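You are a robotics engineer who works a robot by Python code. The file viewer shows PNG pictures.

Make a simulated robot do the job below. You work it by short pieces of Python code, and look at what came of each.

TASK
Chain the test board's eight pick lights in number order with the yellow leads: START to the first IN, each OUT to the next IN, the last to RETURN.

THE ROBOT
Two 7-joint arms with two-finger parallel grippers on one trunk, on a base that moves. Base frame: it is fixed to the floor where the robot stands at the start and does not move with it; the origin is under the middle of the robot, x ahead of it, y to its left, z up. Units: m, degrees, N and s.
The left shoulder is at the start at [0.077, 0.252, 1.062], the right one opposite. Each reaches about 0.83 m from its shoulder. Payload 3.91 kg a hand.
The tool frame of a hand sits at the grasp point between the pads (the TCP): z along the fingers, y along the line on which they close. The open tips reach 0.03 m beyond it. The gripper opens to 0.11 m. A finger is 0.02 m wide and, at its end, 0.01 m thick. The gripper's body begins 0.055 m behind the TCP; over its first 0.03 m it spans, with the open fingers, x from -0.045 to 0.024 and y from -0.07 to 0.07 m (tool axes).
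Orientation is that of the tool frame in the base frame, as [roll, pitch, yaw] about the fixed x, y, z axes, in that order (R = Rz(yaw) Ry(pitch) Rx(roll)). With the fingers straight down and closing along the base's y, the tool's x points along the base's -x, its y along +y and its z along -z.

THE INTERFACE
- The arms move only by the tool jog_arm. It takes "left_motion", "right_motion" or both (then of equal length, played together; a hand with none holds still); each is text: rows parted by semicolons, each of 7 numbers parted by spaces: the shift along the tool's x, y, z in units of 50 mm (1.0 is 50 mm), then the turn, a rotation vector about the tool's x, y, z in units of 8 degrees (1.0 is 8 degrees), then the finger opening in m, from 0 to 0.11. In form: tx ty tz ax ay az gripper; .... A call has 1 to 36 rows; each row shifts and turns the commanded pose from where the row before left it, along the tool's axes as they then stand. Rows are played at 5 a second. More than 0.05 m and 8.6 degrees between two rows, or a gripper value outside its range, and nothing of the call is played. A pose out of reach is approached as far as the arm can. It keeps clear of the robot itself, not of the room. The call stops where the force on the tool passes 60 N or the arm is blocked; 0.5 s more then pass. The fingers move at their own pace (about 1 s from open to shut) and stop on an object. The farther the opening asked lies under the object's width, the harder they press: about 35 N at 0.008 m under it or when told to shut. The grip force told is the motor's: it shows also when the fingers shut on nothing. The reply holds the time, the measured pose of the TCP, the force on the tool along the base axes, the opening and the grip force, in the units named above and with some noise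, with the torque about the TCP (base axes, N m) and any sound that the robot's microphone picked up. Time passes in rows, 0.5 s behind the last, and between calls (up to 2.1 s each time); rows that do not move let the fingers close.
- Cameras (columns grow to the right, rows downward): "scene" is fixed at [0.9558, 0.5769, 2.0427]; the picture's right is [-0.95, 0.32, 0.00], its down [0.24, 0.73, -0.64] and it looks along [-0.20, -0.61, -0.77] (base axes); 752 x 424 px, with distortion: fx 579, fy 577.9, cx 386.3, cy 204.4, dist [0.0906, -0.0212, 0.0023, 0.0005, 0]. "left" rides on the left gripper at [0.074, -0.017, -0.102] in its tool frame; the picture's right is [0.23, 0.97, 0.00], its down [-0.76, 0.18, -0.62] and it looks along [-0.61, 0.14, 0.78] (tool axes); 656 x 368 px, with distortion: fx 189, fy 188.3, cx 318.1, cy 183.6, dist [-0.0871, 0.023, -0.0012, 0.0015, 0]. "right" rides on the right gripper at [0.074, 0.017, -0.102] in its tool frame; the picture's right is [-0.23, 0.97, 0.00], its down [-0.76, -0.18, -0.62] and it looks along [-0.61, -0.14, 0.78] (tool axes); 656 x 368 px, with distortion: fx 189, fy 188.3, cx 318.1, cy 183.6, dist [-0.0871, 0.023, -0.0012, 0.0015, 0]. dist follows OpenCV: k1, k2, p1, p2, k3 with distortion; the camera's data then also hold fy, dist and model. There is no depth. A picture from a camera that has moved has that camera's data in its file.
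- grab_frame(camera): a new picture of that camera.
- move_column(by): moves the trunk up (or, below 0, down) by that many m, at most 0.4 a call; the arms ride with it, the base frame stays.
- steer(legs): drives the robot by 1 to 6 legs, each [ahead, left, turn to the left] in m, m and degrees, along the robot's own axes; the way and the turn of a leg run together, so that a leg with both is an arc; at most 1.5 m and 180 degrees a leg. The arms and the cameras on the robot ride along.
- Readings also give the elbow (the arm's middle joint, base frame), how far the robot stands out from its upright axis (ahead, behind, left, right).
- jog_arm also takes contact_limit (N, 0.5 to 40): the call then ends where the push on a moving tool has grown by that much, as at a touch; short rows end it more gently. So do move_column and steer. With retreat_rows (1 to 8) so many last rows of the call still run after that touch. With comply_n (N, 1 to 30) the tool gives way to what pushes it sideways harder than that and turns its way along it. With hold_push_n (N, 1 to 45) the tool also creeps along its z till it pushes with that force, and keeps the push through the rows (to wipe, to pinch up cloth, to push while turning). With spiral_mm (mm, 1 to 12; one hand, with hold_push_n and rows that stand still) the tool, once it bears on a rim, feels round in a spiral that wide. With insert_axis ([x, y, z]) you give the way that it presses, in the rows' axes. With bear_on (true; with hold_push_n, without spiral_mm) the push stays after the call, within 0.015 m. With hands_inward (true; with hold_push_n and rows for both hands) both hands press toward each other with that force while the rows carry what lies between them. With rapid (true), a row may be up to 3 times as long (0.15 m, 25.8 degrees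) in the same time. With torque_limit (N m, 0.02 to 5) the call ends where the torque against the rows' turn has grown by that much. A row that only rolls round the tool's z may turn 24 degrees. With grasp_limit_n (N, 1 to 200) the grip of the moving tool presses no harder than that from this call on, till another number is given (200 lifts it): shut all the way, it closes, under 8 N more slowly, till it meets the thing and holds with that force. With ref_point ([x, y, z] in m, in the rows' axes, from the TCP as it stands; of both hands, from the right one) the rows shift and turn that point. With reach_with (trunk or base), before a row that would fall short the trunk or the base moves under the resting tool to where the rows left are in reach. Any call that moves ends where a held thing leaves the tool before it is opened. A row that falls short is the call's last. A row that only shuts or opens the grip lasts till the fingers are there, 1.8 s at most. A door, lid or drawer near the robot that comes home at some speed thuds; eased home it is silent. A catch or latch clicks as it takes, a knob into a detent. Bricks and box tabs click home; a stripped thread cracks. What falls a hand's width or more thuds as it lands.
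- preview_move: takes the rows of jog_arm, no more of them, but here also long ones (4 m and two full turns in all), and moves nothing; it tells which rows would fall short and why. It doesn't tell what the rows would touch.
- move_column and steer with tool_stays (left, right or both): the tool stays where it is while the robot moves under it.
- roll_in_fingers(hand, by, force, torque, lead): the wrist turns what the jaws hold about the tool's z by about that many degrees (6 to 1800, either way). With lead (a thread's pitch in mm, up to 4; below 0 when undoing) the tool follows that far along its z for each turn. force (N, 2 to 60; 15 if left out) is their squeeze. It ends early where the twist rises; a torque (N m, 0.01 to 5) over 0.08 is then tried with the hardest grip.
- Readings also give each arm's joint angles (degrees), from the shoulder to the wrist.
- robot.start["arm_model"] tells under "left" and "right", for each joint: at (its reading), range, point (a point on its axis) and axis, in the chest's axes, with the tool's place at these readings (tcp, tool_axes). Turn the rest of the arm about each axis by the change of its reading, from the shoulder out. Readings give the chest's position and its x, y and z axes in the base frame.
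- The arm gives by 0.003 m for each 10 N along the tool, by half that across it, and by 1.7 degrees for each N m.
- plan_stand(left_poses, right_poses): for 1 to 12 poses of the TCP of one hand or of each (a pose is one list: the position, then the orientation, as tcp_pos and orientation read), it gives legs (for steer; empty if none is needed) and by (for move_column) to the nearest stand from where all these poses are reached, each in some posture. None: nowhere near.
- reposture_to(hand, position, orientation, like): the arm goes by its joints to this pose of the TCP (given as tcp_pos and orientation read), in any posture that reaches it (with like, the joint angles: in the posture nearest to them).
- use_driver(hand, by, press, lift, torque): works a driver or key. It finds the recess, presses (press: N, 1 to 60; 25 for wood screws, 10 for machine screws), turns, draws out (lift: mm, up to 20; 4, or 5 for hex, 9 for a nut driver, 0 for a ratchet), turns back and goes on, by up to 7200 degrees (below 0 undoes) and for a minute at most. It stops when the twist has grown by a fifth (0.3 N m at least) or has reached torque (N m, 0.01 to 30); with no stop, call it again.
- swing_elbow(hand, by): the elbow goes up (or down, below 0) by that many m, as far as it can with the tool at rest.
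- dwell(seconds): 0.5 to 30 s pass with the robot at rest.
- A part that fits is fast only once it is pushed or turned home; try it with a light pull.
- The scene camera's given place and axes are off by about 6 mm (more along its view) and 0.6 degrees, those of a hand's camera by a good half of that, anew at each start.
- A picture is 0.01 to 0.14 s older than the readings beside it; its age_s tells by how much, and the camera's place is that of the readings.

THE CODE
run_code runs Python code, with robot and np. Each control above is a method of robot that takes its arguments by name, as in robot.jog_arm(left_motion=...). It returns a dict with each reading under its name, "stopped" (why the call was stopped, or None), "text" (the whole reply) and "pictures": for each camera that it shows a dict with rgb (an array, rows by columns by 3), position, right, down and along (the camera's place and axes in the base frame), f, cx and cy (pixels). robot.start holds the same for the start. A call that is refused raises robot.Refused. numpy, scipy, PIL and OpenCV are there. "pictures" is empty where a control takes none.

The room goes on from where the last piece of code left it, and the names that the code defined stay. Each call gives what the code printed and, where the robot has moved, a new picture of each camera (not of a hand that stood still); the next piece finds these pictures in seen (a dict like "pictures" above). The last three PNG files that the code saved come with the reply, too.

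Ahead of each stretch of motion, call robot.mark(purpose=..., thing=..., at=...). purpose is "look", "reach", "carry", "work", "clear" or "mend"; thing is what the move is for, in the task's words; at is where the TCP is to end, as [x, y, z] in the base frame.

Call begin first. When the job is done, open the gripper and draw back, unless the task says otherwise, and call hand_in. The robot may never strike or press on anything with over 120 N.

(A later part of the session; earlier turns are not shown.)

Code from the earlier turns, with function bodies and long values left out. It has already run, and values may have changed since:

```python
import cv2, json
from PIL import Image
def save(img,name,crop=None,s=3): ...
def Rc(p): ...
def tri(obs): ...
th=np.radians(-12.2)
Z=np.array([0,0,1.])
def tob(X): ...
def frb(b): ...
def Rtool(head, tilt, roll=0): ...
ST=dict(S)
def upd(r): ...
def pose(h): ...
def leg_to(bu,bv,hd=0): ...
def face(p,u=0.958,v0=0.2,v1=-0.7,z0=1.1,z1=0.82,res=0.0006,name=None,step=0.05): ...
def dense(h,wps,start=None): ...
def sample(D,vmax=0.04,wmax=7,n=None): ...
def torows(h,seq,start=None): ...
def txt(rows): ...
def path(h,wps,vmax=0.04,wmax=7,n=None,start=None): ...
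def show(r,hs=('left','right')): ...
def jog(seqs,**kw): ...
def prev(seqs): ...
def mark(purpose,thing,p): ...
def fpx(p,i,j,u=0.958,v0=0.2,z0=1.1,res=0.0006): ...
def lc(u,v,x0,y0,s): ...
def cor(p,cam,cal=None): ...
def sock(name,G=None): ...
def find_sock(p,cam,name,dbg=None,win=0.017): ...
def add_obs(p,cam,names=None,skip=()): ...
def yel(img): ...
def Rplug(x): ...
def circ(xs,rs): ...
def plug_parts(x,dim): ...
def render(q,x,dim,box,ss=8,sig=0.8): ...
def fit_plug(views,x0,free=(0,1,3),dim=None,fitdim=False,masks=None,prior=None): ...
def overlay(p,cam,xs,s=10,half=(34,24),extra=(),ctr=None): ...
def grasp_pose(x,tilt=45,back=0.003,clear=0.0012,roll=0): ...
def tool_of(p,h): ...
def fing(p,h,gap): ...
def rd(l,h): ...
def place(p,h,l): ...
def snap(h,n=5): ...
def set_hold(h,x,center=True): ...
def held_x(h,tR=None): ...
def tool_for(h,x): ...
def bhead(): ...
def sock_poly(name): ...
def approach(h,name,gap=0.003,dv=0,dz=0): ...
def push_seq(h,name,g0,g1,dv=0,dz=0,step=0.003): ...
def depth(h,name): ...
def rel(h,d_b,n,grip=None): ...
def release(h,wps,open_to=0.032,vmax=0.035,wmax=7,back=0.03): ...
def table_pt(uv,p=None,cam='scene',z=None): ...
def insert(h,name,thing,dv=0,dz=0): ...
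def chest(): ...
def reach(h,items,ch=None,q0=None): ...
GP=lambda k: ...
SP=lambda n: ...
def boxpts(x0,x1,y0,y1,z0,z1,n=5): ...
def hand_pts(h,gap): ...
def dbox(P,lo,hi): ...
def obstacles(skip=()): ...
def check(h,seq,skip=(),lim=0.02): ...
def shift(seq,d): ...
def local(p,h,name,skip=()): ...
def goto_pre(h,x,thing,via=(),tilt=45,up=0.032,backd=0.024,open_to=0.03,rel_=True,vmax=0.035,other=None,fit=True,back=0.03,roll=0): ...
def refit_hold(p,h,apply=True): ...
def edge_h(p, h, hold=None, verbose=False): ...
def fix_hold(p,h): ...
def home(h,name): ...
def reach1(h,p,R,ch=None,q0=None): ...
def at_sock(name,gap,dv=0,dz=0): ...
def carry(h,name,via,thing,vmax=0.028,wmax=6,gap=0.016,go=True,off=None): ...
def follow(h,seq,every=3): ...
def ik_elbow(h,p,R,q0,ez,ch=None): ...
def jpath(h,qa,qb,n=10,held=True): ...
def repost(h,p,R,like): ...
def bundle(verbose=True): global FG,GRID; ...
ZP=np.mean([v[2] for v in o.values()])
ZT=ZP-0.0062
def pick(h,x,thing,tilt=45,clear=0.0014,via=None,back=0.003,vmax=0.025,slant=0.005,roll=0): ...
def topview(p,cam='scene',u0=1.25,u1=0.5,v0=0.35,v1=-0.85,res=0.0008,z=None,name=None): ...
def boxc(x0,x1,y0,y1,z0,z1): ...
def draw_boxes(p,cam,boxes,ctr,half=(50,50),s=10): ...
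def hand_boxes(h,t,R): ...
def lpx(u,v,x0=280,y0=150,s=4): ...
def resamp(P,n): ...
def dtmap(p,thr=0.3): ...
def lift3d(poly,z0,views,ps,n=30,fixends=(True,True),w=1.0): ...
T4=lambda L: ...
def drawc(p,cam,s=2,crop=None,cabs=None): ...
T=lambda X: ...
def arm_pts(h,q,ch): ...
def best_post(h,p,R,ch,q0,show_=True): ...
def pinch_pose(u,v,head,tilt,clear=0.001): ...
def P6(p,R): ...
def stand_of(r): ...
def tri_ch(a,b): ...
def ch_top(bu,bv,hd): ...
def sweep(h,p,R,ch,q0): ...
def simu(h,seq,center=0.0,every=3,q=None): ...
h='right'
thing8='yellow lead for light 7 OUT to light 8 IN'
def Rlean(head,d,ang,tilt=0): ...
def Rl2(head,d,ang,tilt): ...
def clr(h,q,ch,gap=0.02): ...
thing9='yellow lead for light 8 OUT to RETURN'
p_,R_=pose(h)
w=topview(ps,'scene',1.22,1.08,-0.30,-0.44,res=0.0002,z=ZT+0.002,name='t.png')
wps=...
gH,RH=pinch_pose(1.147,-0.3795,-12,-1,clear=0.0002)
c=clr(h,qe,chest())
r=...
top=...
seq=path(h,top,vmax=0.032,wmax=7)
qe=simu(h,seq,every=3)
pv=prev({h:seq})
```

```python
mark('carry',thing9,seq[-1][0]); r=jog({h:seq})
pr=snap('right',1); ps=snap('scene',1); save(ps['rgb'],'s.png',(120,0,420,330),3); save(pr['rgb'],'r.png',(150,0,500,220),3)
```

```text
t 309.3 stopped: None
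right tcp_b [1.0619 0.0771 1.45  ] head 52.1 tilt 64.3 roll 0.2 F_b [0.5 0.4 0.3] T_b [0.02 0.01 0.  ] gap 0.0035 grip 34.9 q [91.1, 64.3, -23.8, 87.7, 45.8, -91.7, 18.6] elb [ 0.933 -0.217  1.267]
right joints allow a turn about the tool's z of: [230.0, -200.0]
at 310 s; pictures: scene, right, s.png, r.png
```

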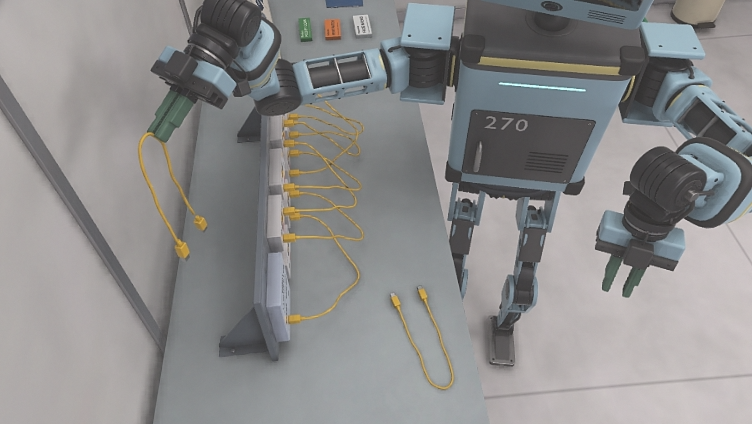

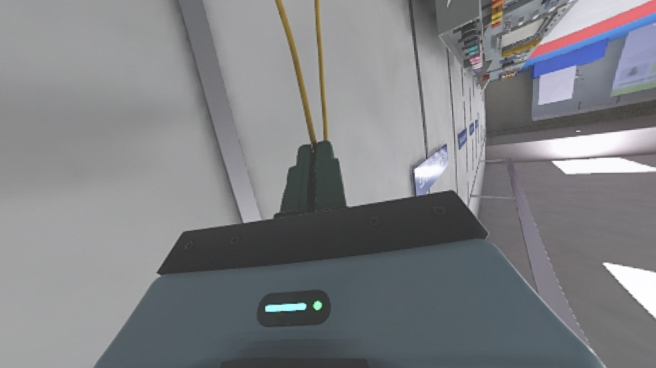

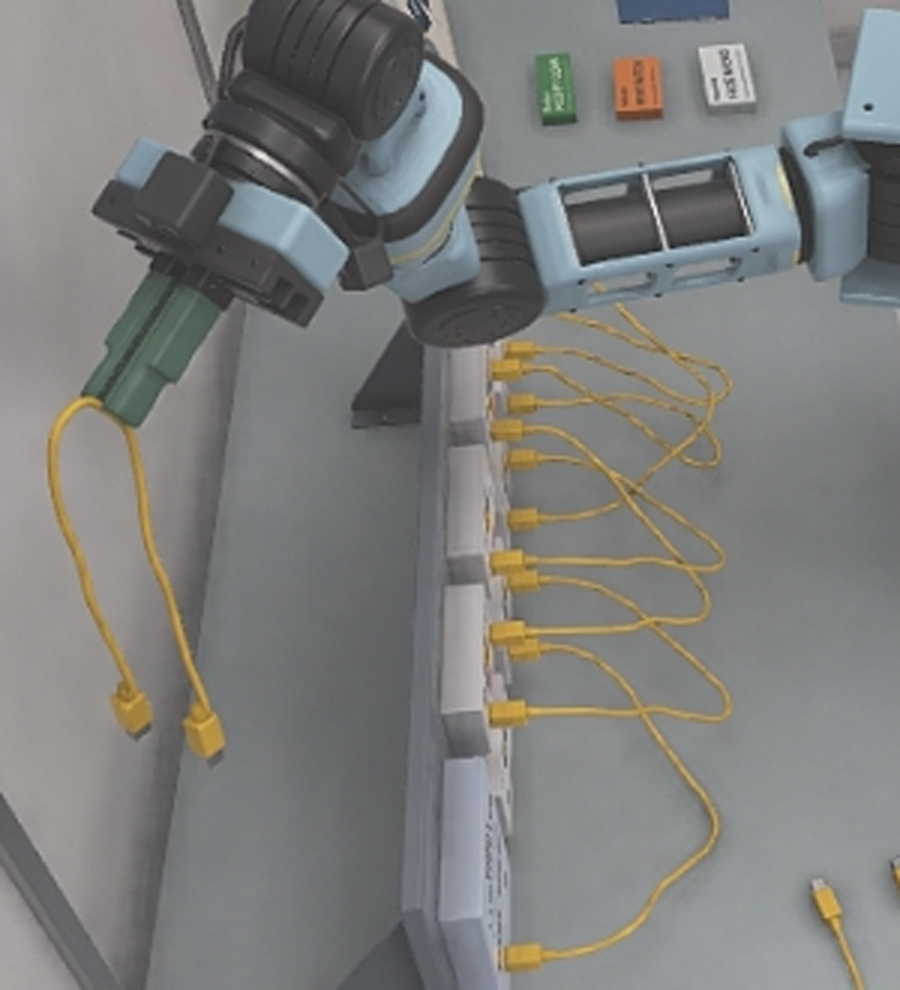

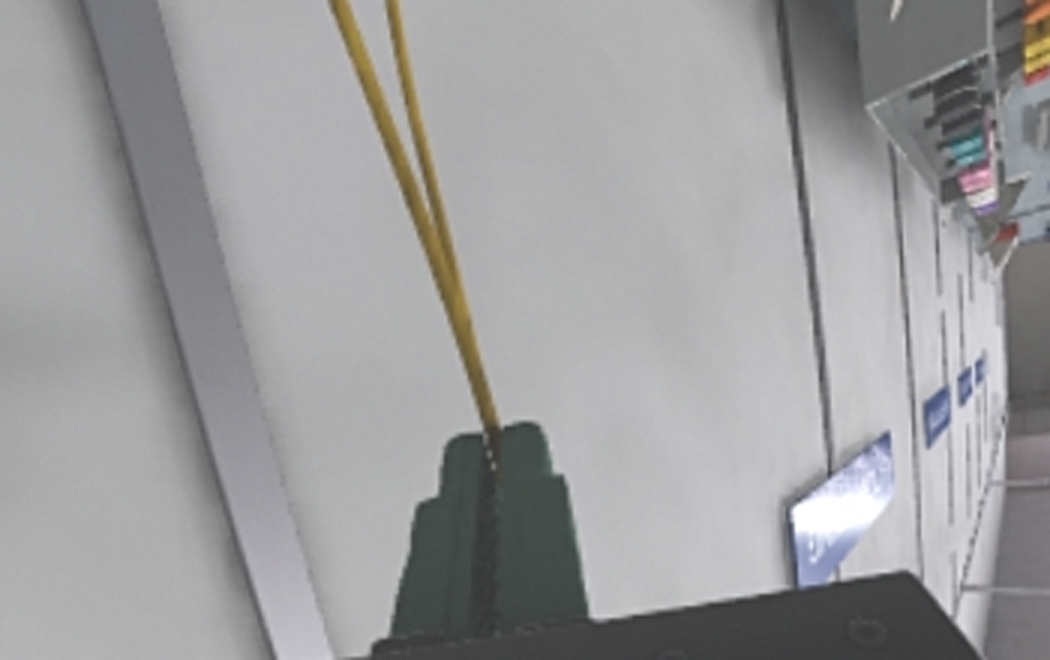

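```python
ps=snap('scene',4)
xI=[]
for uv in ((394,299),(422,293)):
    xx,e=fit_plug([(ps,'scene')],np.r_[table_pt(uv,ps),-78,0,0]); xI.append(xx); print(xx,e)
Image.fromarray(np.hstack([overlay(ps,'scene',[xx],s=12,half=(24,22)) for xx in xI])).save('o.png')
def ins_pose(name,t,gap=-0.014):
    s=sock(name); g,R,f=grasp_pose([s[0]-0.027-gap,s[1],ZP,0],t,back=0.002); return g+(s[2]-ZP)*Z,R
for bu,bv in ((0.30,-0.15),(0.34,-0.15),(0.30,-0.19)):
    ch=ch_top(bu,bv,0); print(bu,bv)
    reach('left',[('far',grasp_pose(xI[0],50)[:2]),('8IN',ins_pose('8IN',50)),('near',grasp_pose([0.62,-0.06,ZP,-115],45)[:2]),('7OUT',ins_pose('7OUT',45))],ch=ch,q0=ST['left_joint angles'])
```

```text
[  0.7071   0.0765   0.8472 -77.4863   0.       0.    ] 0.052593425
[  0.641    0.0642   0.8472 -79.8094   0.       0.    ] 0.051673196
0.3 -0.15
left far err 0.0000 margin 48 [ 27.  54. -41.  96. 101. -52. -70.] elbow [0.398 0.359 1.067] wrist [0.671 0.238 0.991]
left 8IN err 0.0000 margin 39 [ 46.  16. -45.  82.   3. -63.  45.] elbow [0.524 0.171 1.016] wrist [ 0.77  -0.013  1.05 ]
left near err 0.0000 margin 44 [ 46.  42. -65. 100.  95. -66. -74.] elbow [0.48  0.303 1.057] wrist [0.684 0.077 1.005]
left 7OUT err 0.0000 margin 14 [ 81.  -9. -78.  57.  27. -73.  69.] elbow [0.617 0.022 1.171] wrist [ 0.781 -0.239  1.173]
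0.34 -0.15
left far err 0.0000 margin 40 [ 23.  60. -44. 104. 103. -45. -69.] elbow [0.416 0.381 1.088] wrist [0.671 0.238 0.991]
left 8IN err 0.0000 margin 40 [ 40.  17. -43.  92.  -0. -68.  46.] elbow [0.536 0.181 0.996] wrist [ 0.77  -0.013  1.05 ]
left near err 0.0000 margin 36 [ 43.  45. -67. 108.  92. -63. -71.] elbow [0.501 0.32  1.059] wrist [0.684 0.077 1.005]
left 7OUT err 0.0000 margin 18 [ 79.  -5. -79.  69.  25. -81.  73.] elbow [0.658 0.044 1.159] wrist [ 0.781 -0.239  1.173]
0.3 -0.19
left far err 0.0000 margin 52 [ 23.  55. -34.  92. 104. -57. -76.] elbow [0.385 0.323 1.066] wrist [0.671 0.238 0.991]
left 8IN err 0.0000 margin 42 [ 43.  19. -40.  84.   5. -61.  40.] elbow [0.511 0.15  1.011] wrist [ 0.77  -0.013  1.05 ]
left near err 0.0000 margin 44 [ 43.  46. -62. 100.  98. -69. -79.] elbow [0.462 0.283 1.064] wrist [0.684 0.077 1.005]
left 7OUT err 0.0000 margin 21 [ 78.  -2. -75.  66.  25. -76.  67.] elbow [0.621 0.024 1.156] wrist [ 0.781 -0.239  1.173]
at 315 s; pictures: o.png
```

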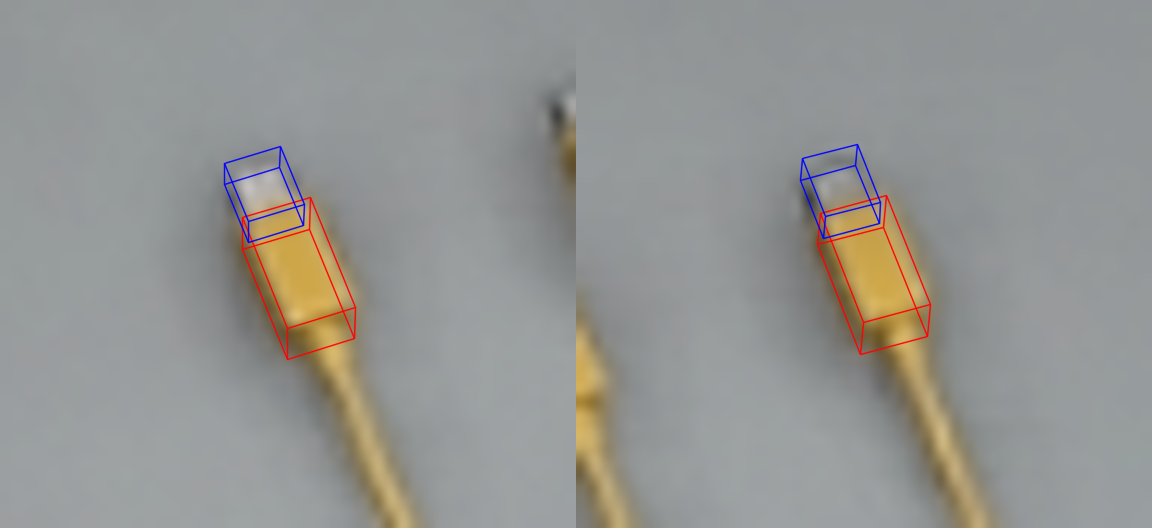

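```python
leg=leg_to(0.32,-0.18,0); print(leg)
mark('carry',thing9,frb([0.80,-0.775,1.45]))
r=upd(robot.steer(legs=[leg])); show(r); print(r['text'][r['text'].find('trunk'):])
print(tob(np.r_[ST['robot x, y, heading'][:2],0]),ST['robot x, y, heading'][2]-np.degrees(th))
ps=snap('scene',1); pr=snap('right',1); save(ps['rgb'],'s.png',(180,0,620,424),3)
```

```text
[-0.0019527348068095573, 0.07189343585707197, -75.1]
t 318.5 stopped: None
left tcp_b [ 0.8494 -0.0738  1.2589] head -13.3 tilt 13.5 roll 0.0 F_b [ 0.4 -0.5  0.5] T_b [0.01 0.01 0.02] gap 0.0196 grip 0.0 q [103.8, 21.8, -66.8, 80.1, 81.5, -106.7, 44.1] elb [0.646 0.163 1.306]
right tcp_b [ 0.7837 -0.7881  1.4501] head -24.4 tilt 64.2 roll 0.2 F_b [ 0.1  0.8 -0.5] T_b [ 0.    0.   -0.03] gap 0.0038 grip 34.7 q [91.1, 64.3, -23.8, 87.7, 45.8, -91.7, 18.6] elb [ 0.469 -0.73   1.273]
trunk travel left (down, up): [-0.512, 0.002]
robot x, y, heading: [0.2754, -0.2422, -13.6]
stands out: [0.56, 0.28, 0.428, 0.634]
chest position: [0.2602, -0.2389, 1.2615]
chest axes: [[0.964, -0.233, -0.1283], [0.2349, 0.972, 0.0], [0.1247, -0.0301, 0.9917]]
[ 0.3204 -0.1785  0.    ] -1.4000000000000004
at 320 s; pictures: scene, right, left, s.png
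```

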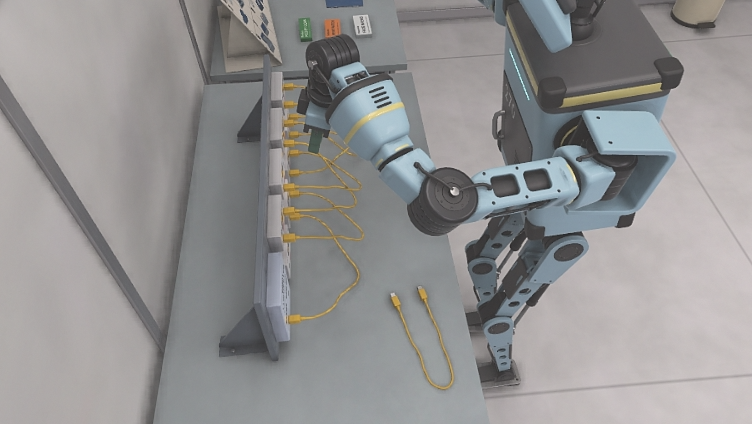

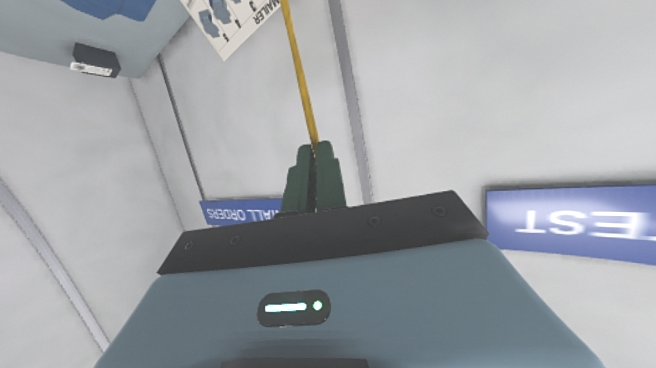

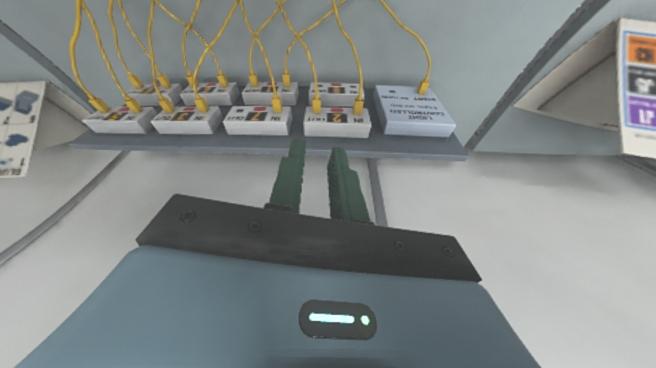

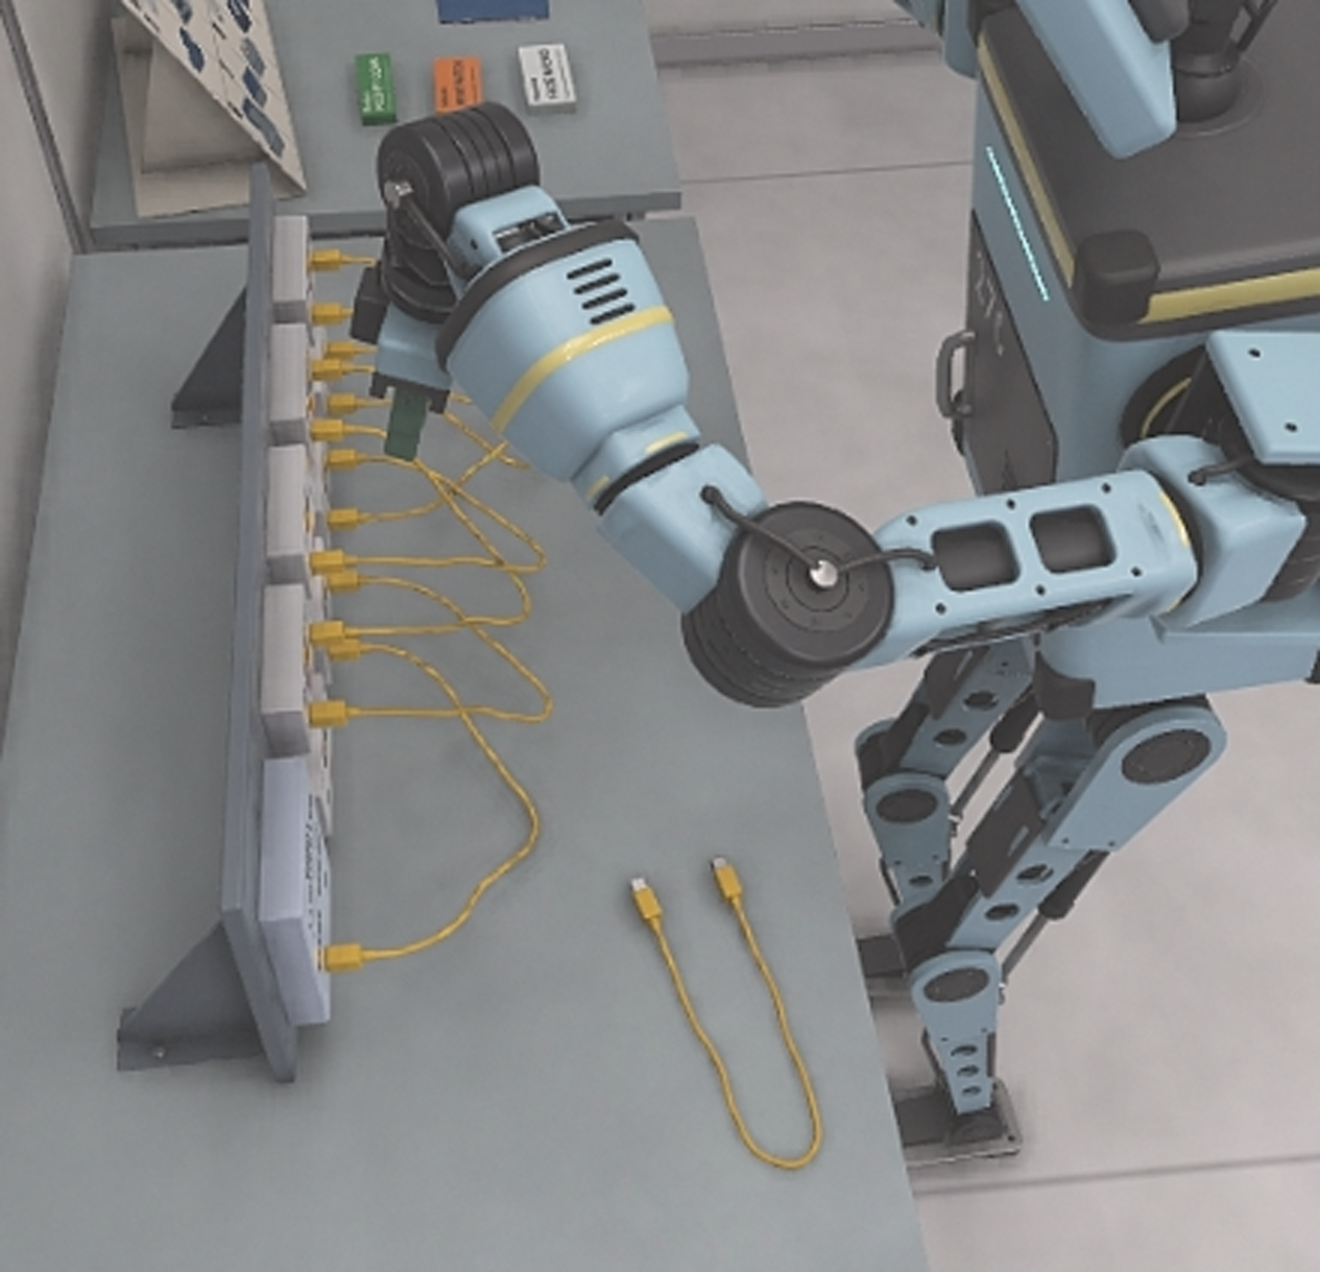

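```python
save(pr['rgb'],'r.png',(270,100,360,200),8)
h='right'
lay=[(frb([0.76,-0.55,1.36]),Rlean(-15,0,42)),(frb([0.70,-0.30,1.24]),Rlean(-8,-10,16)),(frb([0.668,-0.205,1.165]),Rlean(-8,-60,6)),(frb([0.662,-0.21,1.125]),Rlean(-8,-80,5)),(frb([0.66,-0.275,1.075]),Rlean(-10,-88,5)),(frb([0.657,-0.355,1.00]),Rlean(-12,-90,3)),(frb([0.655,-0.42,0.925]),Rtool(-15,0)),(frb([0.655,-0.445,0.876]),Rtool(-16,-1))]
seq=path(h,lay,vmax=0.03,wmax=6); print(len(seq))
simu(h,seq,every=3); check(h,seq)
g,Rg,f=grasp_pose(xI[0],50); pre=g+0.032*Z-0.024*f
seqL=path('left',[(frb([0.76,0.06,1.13]),Rtool(-45,28),0.03),(frb([0.70,0.135,0.98]),Rtool(-72,46)),(pre,Rg,0.03)],vmax=0.035)
print(len(seqL)); simu('left',seqL,every=4); check('left',seqL)
prev({h:seq,'left':seqL})
```

```text
37
0 0.0 [ 91.  64. -24.  90.  47. -94.  20.] tcp [ 0.783 -0.773  1.445] elb [ 0.47  -0.728  1.268] fore 0.481
3 0.0 [  89.   61.  -23.   99.   54. -104.   30.] tcp [ 0.777 -0.69   1.416] elb [ 0.488 -0.719  1.261] fore 0.461
6 0.0 [  87.   55.  -23.  106.   61. -113.   41.] tcp [ 0.768 -0.608  1.384] elb [ 0.513 -0.702  1.251] fore 0.432
9 0.0012 [  89.   52.  -31.  112.   70. -115.   54.] tcp [ 0.756 -0.527  1.35 ] elb [ 0.533 -0.687  1.254] fore 0.410
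12 0.001 [  98.   47.  -47.  116.   78. -115.   69.] tcp [ 0.74  -0.448  1.316] elb [ 0.554 -0.667  1.281] fore 0.397
15 0.0003 [ 102.   39.  -58.  117.   85. -115.   82.] tcp [ 0.72 -0.37  1.28] elb [ 0.588 -0.625  1.298] fore 0.370
18 0.0 [ 101.   27.  -64.  115.   89. -115.   92.] tcp [ 0.699 -0.296  1.237] elb [ 0.622 -0.566  1.293] fore 0.336
21 0.0 [  99.   15.  -69.  109.   91. -114.  100.] tcp [ 0.677 -0.222  1.194] elb [ 0.646 -0.497  1.276] fore 0.305
24 0.0 [  90.   15.  -75.  111.   88. -110.  101.] tcp [ 0.661 -0.215  1.115] elb [ 0.644 -0.497  1.227] fore 0.272
27 0.0 [  84.   29.  -77.  119.   83. -106.   98.] tcp [ 0.66  -0.287  1.065] elb [ 0.615 -0.572  1.197] fore 0.271
30 0.0 [ 77.  41. -80. 124.  75. -99.  90.] tcp [ 0.657 -0.351  1.004] elb [ 0.568 -0.635  1.172] fore 0.260
33 0.0 [ 70.  53. -82. 122.  68. -87.  82.] tcp [ 0.655 -0.41   0.939] elb [ 0.514 -0.682  1.157] fore 0.260
36 0.0 [ 64.  56. -85. 116.  64. -78.  77.] tcp [ 0.655 -0.445  0.876] elb [ 0.49  -0.693  1.143] fore 0.254
{}
close: {('finger', 'table'): (0.0048, 36)}
15
0 0.0 [ 102.   26.  -66.   86.   82. -106.   43.] tcp [ 0.841 -0.06   1.25 ] elb [0.643 0.185 1.296] fore 0.309
4 0.0 [ 86.  52. -61. 114.  83. -89.  24.] tcp [0.782 0.029 1.169] elb [0.56  0.315 1.23 ] fore 0.294
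8 0.0 [ 64.  77. -59. 122.  92. -58. -14.] tcp [0.728 0.102 1.07 ] elb [0.429 0.39  1.217] fore 0.292
12 0.0 [ 46.  79. -65. 108. 122. -41. -73.] tcp [0.699 0.132 0.948] elb [0.405 0.392 1.195] fore 0.288
14 0.0 [ 42.  73. -66. 102. 125. -41. -83.] tcp [0.698 0.119 0.901] elb [0.419 0.381 1.164] fore 0.276
{}
close: {}
37 rows: every row is in reach
at 323 s; pictures: scene, r.png
```

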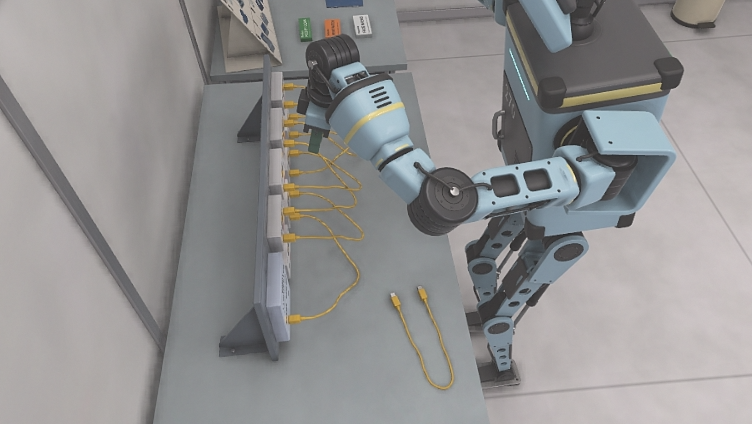

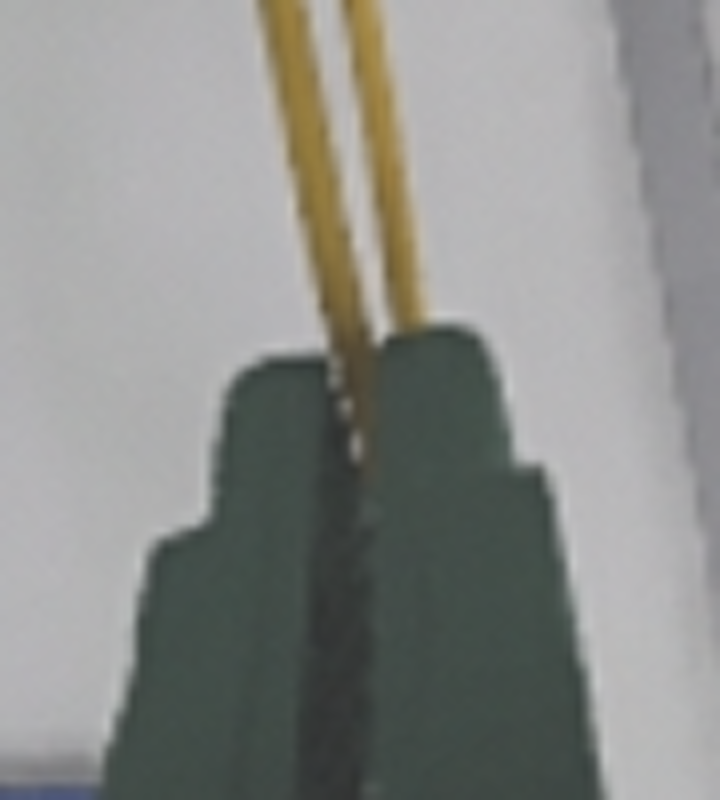

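```python
lay=[(frb([0.74,-0.56,1.37]),Rlean(-15,0,52)),(frb([0.665,-0.33,1.255]),Rlean(-8,0,28)),(frb([0.645,-0.215,1.17]),Rlean(-8,-10,12))]
seq=path('right',lay,vmax=0.032,wmax=6); simu('right',seq,every=5)
seqL=path('left',[(frb([0.76,0.06,1.13]),Rtool(-45,28),0.03),(frb([0.70,0.135,0.98]),Rtool(-72,46)),(pre,Rg,0.03)],n=len(seq)-4)
pv=prev({'right':seq,'left':seqL})
if 'every row is in reach' in pv['text']:
    mark('carry',thing9,frb([0.65,-0.445,0.876])); r=jog({'right':seq,'left':seqL})
    ps=snap('scene',1); pr=snap('right',1); save(ps['rgb'],'s.png',(280,0,580,330),4)
```

```text
0 0.0 [ 90.  64. -23.  90.  47. -93.  21.] tcp [ 0.781 -0.772  1.445] elb [ 0.468 -0.73   1.267] fore 0.482
5 0.0 [  83.   61.  -19.  111.   61. -105.   41.] tcp [ 0.755 -0.625  1.396] elb [ 0.484 -0.721  1.244] fore 0.457
10 0.0009 [  87.   52.  -30.  126.   72. -115.   65.] tcp [ 0.717 -0.485  1.337] elb [ 0.53  -0.69   1.247] fore 0.411
15 0.0002 [ 101.   39.  -56.  131.   84. -115.   92.] tcp [ 0.67  -0.352  1.268] elb [ 0.587 -0.627  1.291] fore 0.372
20 0.0 [  96.   17.  -69.  121.   86. -113.  107.] tcp [ 0.646 -0.226  1.179] elb [ 0.644 -0.508  1.261] fore 0.302
21 0.0 [  95.   15.  -70.  119.   86. -113.  108.] tcp [ 0.645 -0.215  1.17 ] elb [ 0.646 -0.497  1.256] fore 0.296
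{}
22 rows: every row is in reach
t 330.8 stopped: None
right tcp_b [ 0.6453 -0.2152  1.1699] head -8.0 tilt 11.9 roll -0.4 F_b [-0.4 -0.7 -0.3] T_b [-0.02 -0.01  0.03] gap 0.0035 grip 34.7 q [110.0, 18.4, -84.5, 118.9, 94.0, -96.3, 107.2] elb [ 0.631 -0.514  1.336]
left tcp_b [0.6971 0.1203 0.8999] head -77.5 tilt 50.1 roll -0.1 F_b [0.1 0.4 1. ] T_b [-0.   -0.03  0.02] gap 0.0298 grip 0.0 q [46.1, 73.0, -71.1, 101.1, 127.7, -39.9, -84.6] elb [0.421 0.382 1.172]
left joints allow a turn about the tool's z of: [90.0, -280.0]
right joints allow a turn about the tool's z of: [60.0, -280.0]
at 332 s; pictures: scene, right, left, s.png
```

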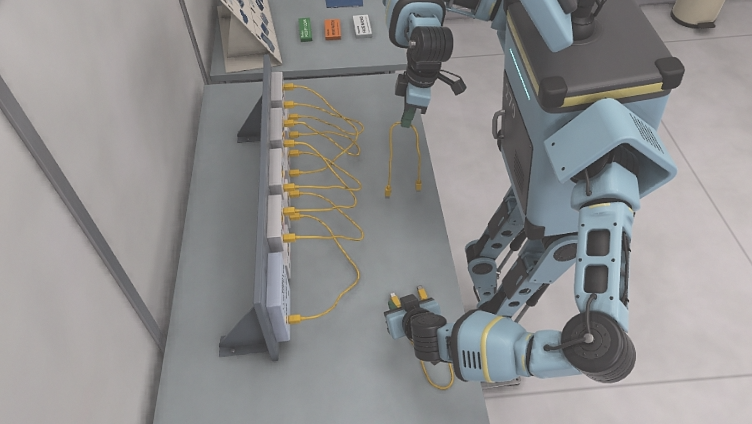

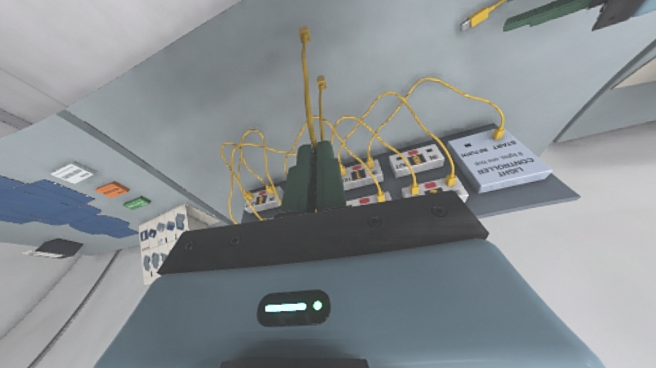

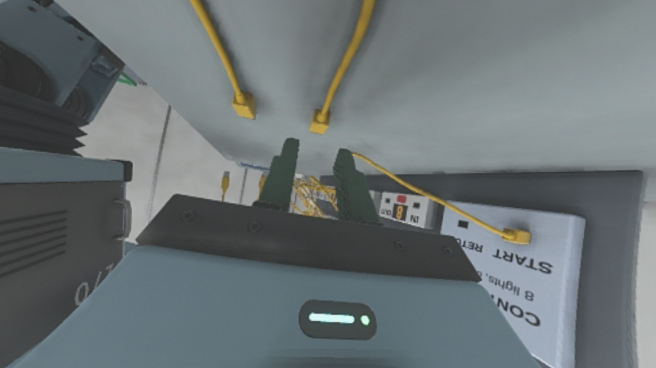

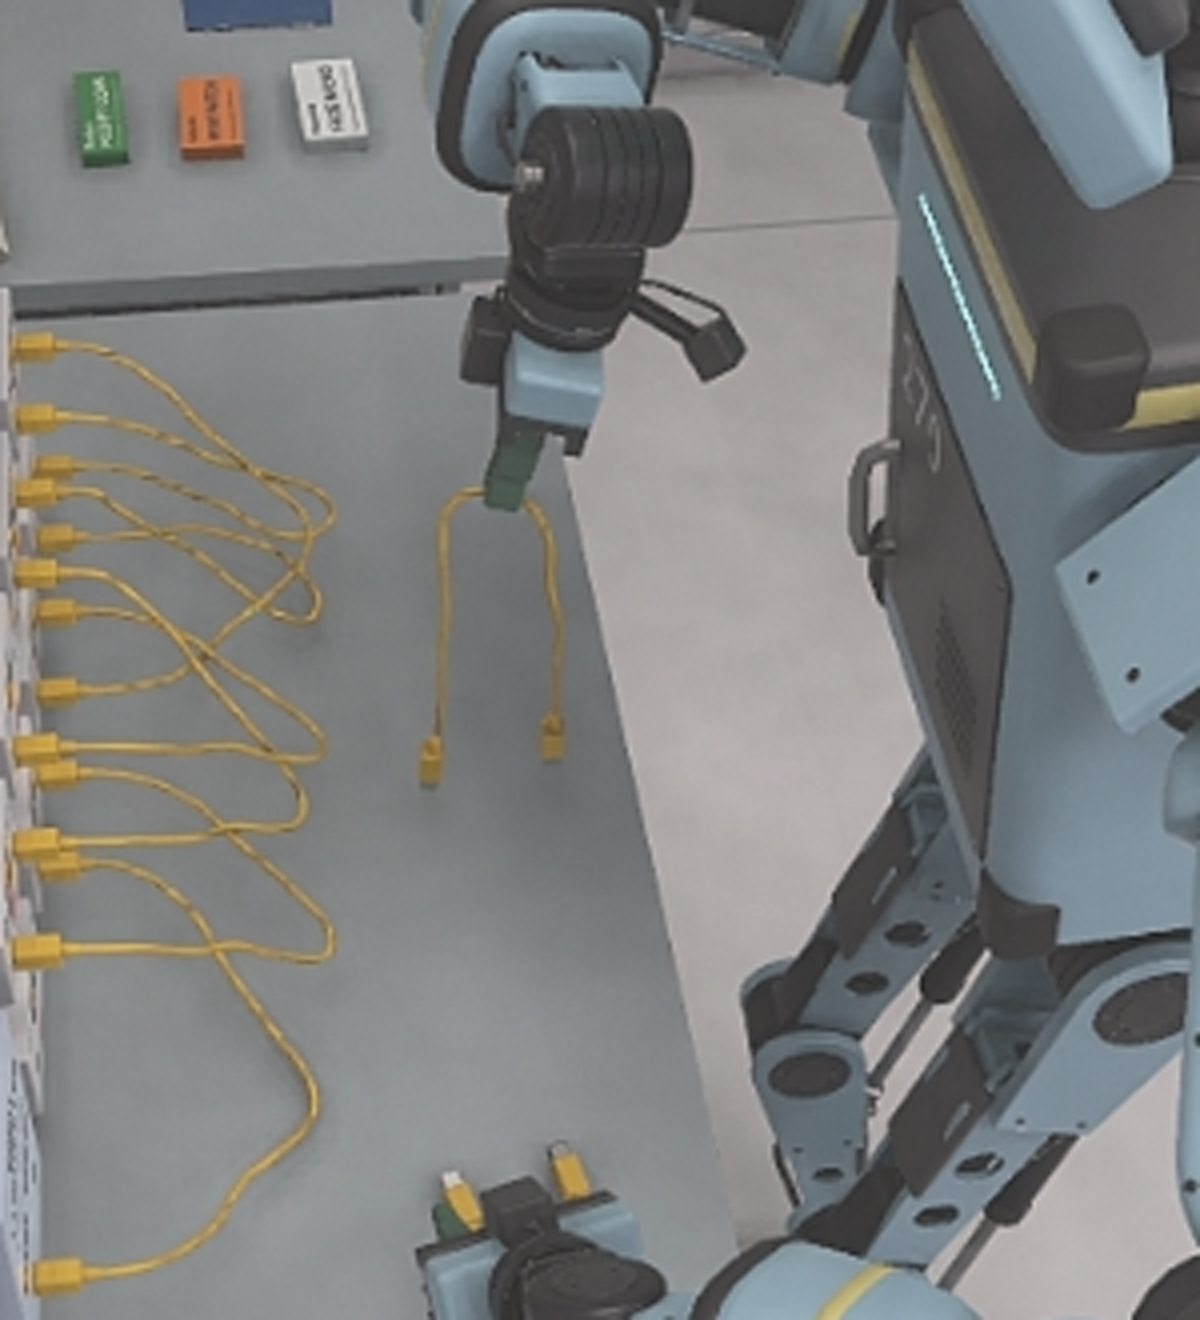

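```python
for a,b in (((552/4+279.5,740/4),(305,35)),((430/4+279.5,762/4),(322,82))):
    X,e=tri([(cor(ps,'scene'),a),(cor(pr,'right'),b)]); print(tob(X),e)
lay=[(frb([0.66,-0.212,1.135]),Rlean(-8,-30,9)),(frb([0.662,-0.262,1.095]),Rlean(-10,-70,7)),(frb([0.66,-0.345,1.02]),Rlean(-12,-88,5)),(frb([0.657,-0.425,0.935]),Rlean(-15,-90,2)),(frb([0.655,-0.465,0.876]),Rtool(-17,-1))]
seq=path('right',lay,vmax=0.024,wmax=6); simu('right',seq,every=5); check('right',seq); pv=prev({'right':seq})
if 'every row is in reach' in pv['text']:
    mark('carry',thing9,seq[-1][0]); r=jog({'right':seq})
    ps=snap('scene',2); save(ps['rgb'],'s.png',(280,0,580,330),4)
```

```text
[ 0.6128 -0.212   0.9266] [0.0007, 0.0007]
[ 0.6912 -0.2134  0.9128] [0.0017, 0.0017]
0 0.0 [109.  18. -86. 117.  94. -96. 106.] tcp [ 0.651 -0.213  1.158] elb [ 0.635 -0.512  1.328] fore 0.347
5 0.0 [101.  28. -93. 119.  90. -94. 100.] tcp [ 0.662 -0.283  1.077] elb [ 0.621 -0.569  1.278] fore 0.291
10 0.0 [ 93.  44. -99. 123.  80. -86.  92.] tcp [ 0.659 -0.37   0.996] elb [ 0.571 -0.648  1.235] fore 0.262
15 0.0 [  84.   56. -105.  119.   70.  -72.   82.] tcp [ 0.656 -0.447  0.905] elb [ 0.514 -0.695  1.203] fore 0.255
17 0.0 [  81.   58. -106.  115.   69.  -68.   79.] tcp [ 0.655 -0.465  0.876] elb [ 0.504 -0.701  1.194] fore 0.253
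{}
close: {('finger', 'table'): (0.0048, 17)}
18 rows: every row is in reach
t 339.2 stopped: None
right tcp_b [ 0.6543 -0.4664  0.8773] head -17.0 tilt -0.6 roll -0.0 F_b [-0.4  0.1 -1.1] T_b [-0.   -0.04 -0.01] gap 0.0037 grip 35.1 q [80.9, 57.7, -106.2, 115.8, 68.3, -67.7, 79.3] elb [ 0.502 -0.701  1.193]
right joints allow a turn about the tool's z of: [90.0, -260.0]
at 339 s; pictures: scene, right, s.png
```

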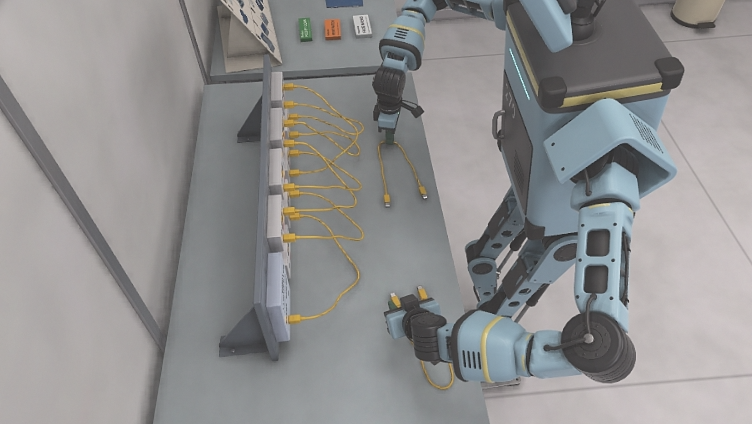

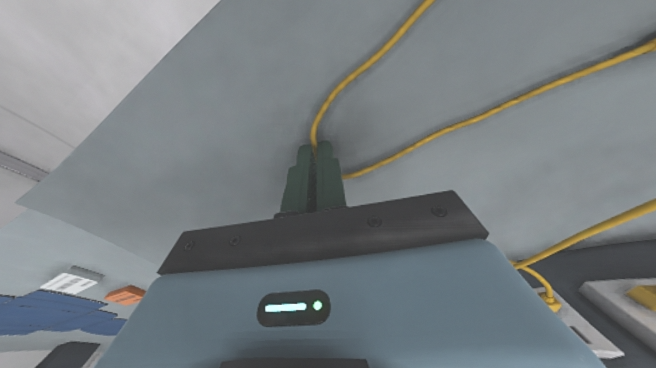

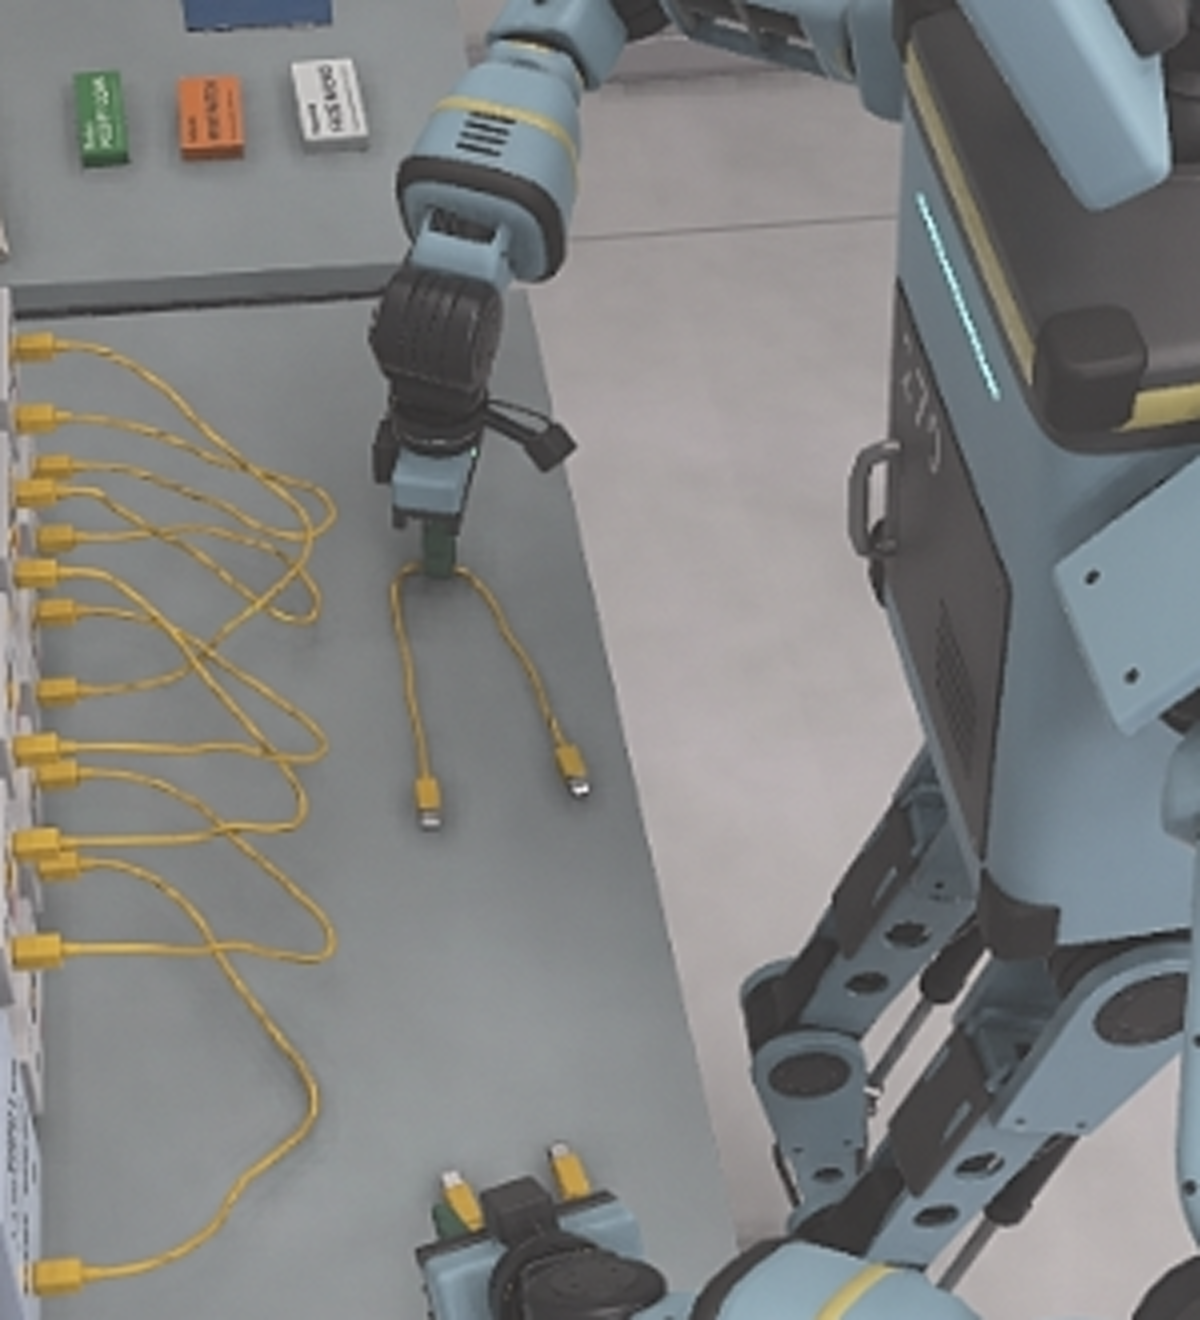

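```python
p=snap('left'); x,e=fit_plug([(p,'left')],xI[0]); print(x,e)
Image.fromarray(overlay(p,'left',[x],s=8,half=(80,55))).save('a.png')
if e<0.17 and np.abs(x[:2]-xI[0][:2]).max()<0.004:
    ok=pick('left',x,thing8,tilt=50,slant=0.008,back=0.001); print(ok)
    pl=snap('left'); save(overlay(pl,'left',[held_x('left')]),'o.png',None,1); print(edge_h(pl,'left')*1000)
    via=[[0.712,0.07,0.875,-74],[0.755,0.045,0.915,-40],[0.82,0.022,0.925,-10],[0.875,0.0,0.908,-2]]
    if ok:
        carry('left','8IN',via,thing8,go=False)
        simu('left',path('left',[tool_for('left',np.r_[w_,0,0]) for w_ in via]+[tool_for('left',at_sock('8IN',-0.014))],vmax=0.028,wmax=6),every=4)
```

```text
[  0.7051   0.0793   0.8472 -76.6315   0.       0.    ] 0.13225093
t 340.7 stopped: None
left tcp_b [0.7016 0.0953 0.8687] head -76.8 tilt 49.8 roll -0.0 F_b [ 0.6 -0.3  0.3] T_b [ 0.03 -0.01 -0.01] gap 0.0139 grip 35.3 q [45.0, 68.1, -72.6, 99.2, 123.6, -36.0, -82.3] elb [0.438 0.367 1.143]
left joints allow a turn about the tool's z of: [90.0, -280.0]
hold [0.0057 0.     0.0277] FLAT
True
[1.  0.3]
close: {('finger', 'table'): (0.0147, 0)}
17 rows: every row is in reach
0 0.0 [ 46.  69. -73. 102. 122. -35. -79.] tcp [0.704 0.092 0.883] elb [0.435 0.372 1.152] fore 0.263
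4 0.0 [ 57.  73. -84. 116.  78. -18. -17.] tcp [0.725 0.069 0.927] elb [0.438 0.38  1.179] fore 0.277
8 0.0 [ 43.  65. -65. 122.  26. -37.  43.] tcp [0.754 0.049 0.941] elb [0.443 0.361 1.132] fore 0.284
12 0.0 [ 43.  48. -59. 117.  12. -63.  60.] tcp [0.807 0.023 0.947] elb [0.488 0.3   1.071] fore 0.250
16 0.0 [ 50.  31. -60.  93.  10. -63.  60.] tcp [ 0.904 -0.011  0.928] elb [0.549 0.217 1.051] fore 0.157
17 0.0 [ 52.  29. -60.  90.  10. -62.  59.] tcp [ 0.916 -0.013  0.928] elb [0.555 0.209 1.053] fore 0.146
{('finger', 'board'): (0.0, 17)}
at 341 s; pictures: scene, left, a.png, o.png
```

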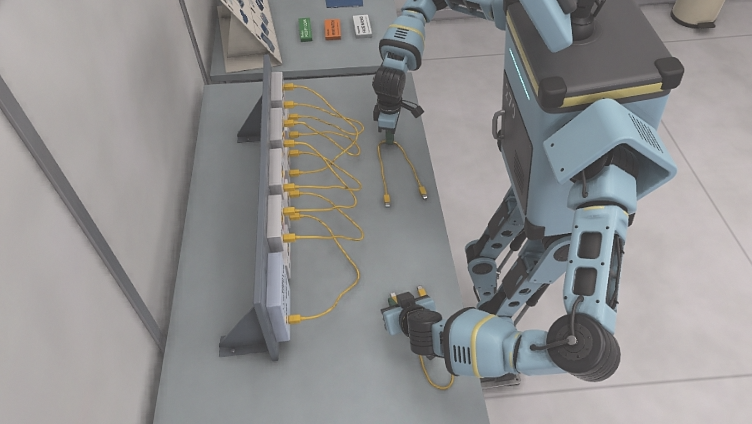

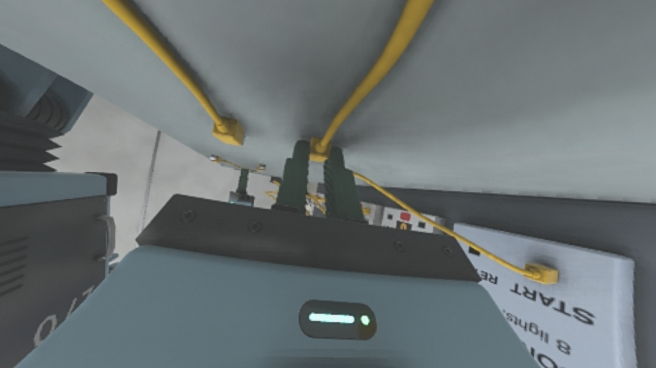

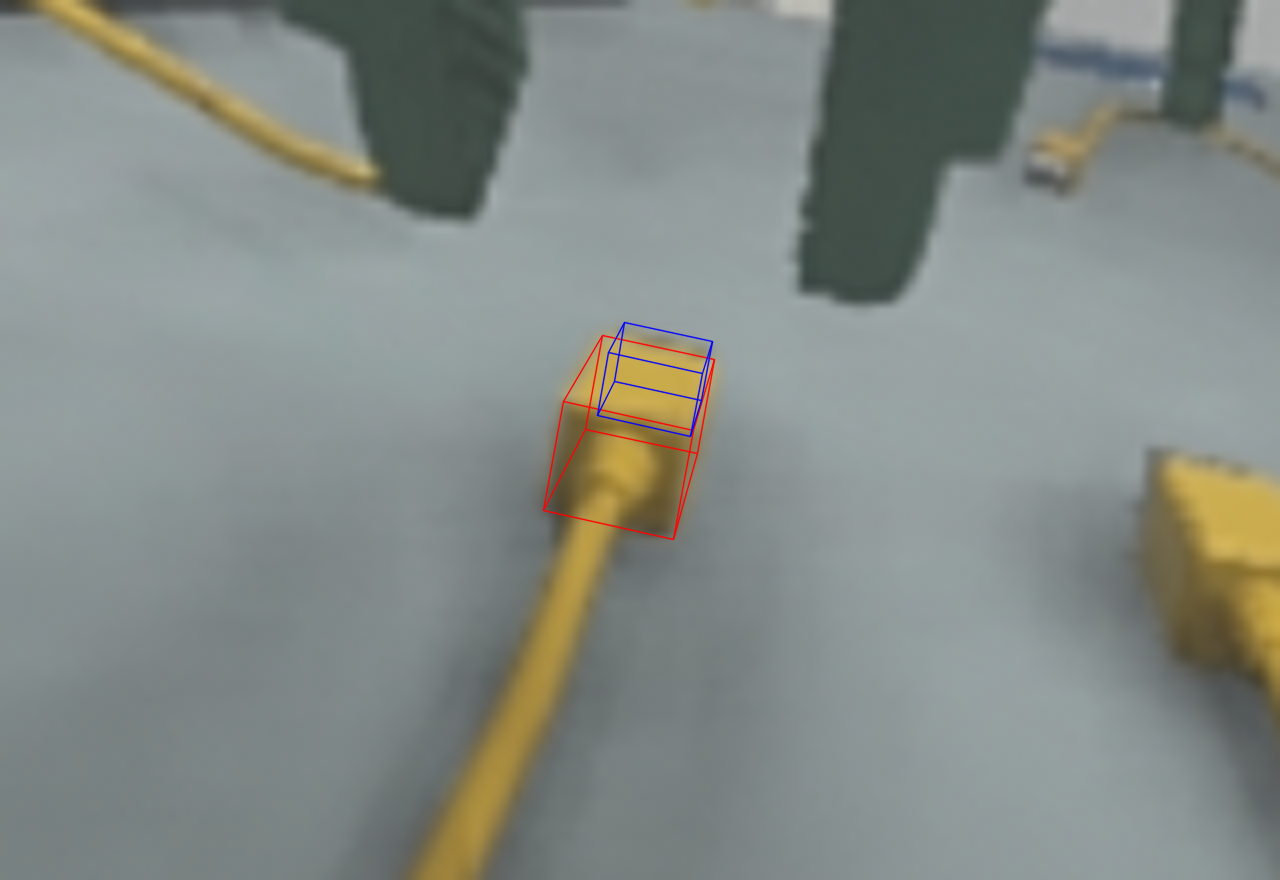

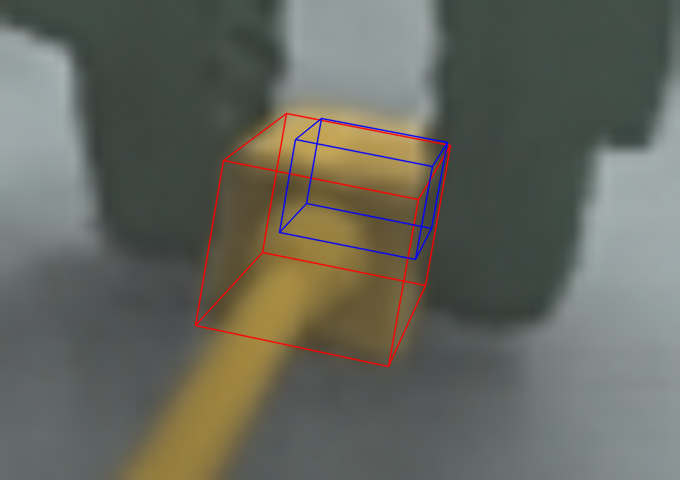

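```python
p=carry('left','8IN',via,thing8,vmax=0.022,wmax=5,gap=0.018)
if p is not None:
    dv,dz=local(p,'left','8IN'); print(edge_h(p,'left')*1000)
    ps=snap('scene',3); save(ps['rgb'],'s.png',(230,150,480,424),4); save(p['rgb'][::-1,::-1].copy(),'l.png',None,2)
```

```text
close: {('finger', 'table'): (0.0119, 0)}
20 rows: every row is in reach
t 345.1 stopped: None
left tcp_b [ 0.8839 -0.0165  0.9242] head -0.1 tilt 50.4 roll -0.0 F_b [ 0.  -1.1  0. ] T_b [ 0.01  0.02 -0.02] gap 0.0139 grip 35.1 q [48.2, 31.5, -59.7, 96.9, 7.0, -65.7, 62.1] elb [0.539 0.223 1.044]
left joints allow a turn about the tool's z of: [300.0, -160.0]
held [ 0.9017 -0.0165  0.9022 -0.1    -0.4    -0.    ]
[('RETURN', [0.5, -0.1]), ('7OUT', [-0.3, -0.4]), ('8OUT', [0.1, -0.3])] -> [ 0.23 -0.23]
[ 0.9 -0.3]
at 345 s; pictures: scene, left, a.png, s.png, l.png
```

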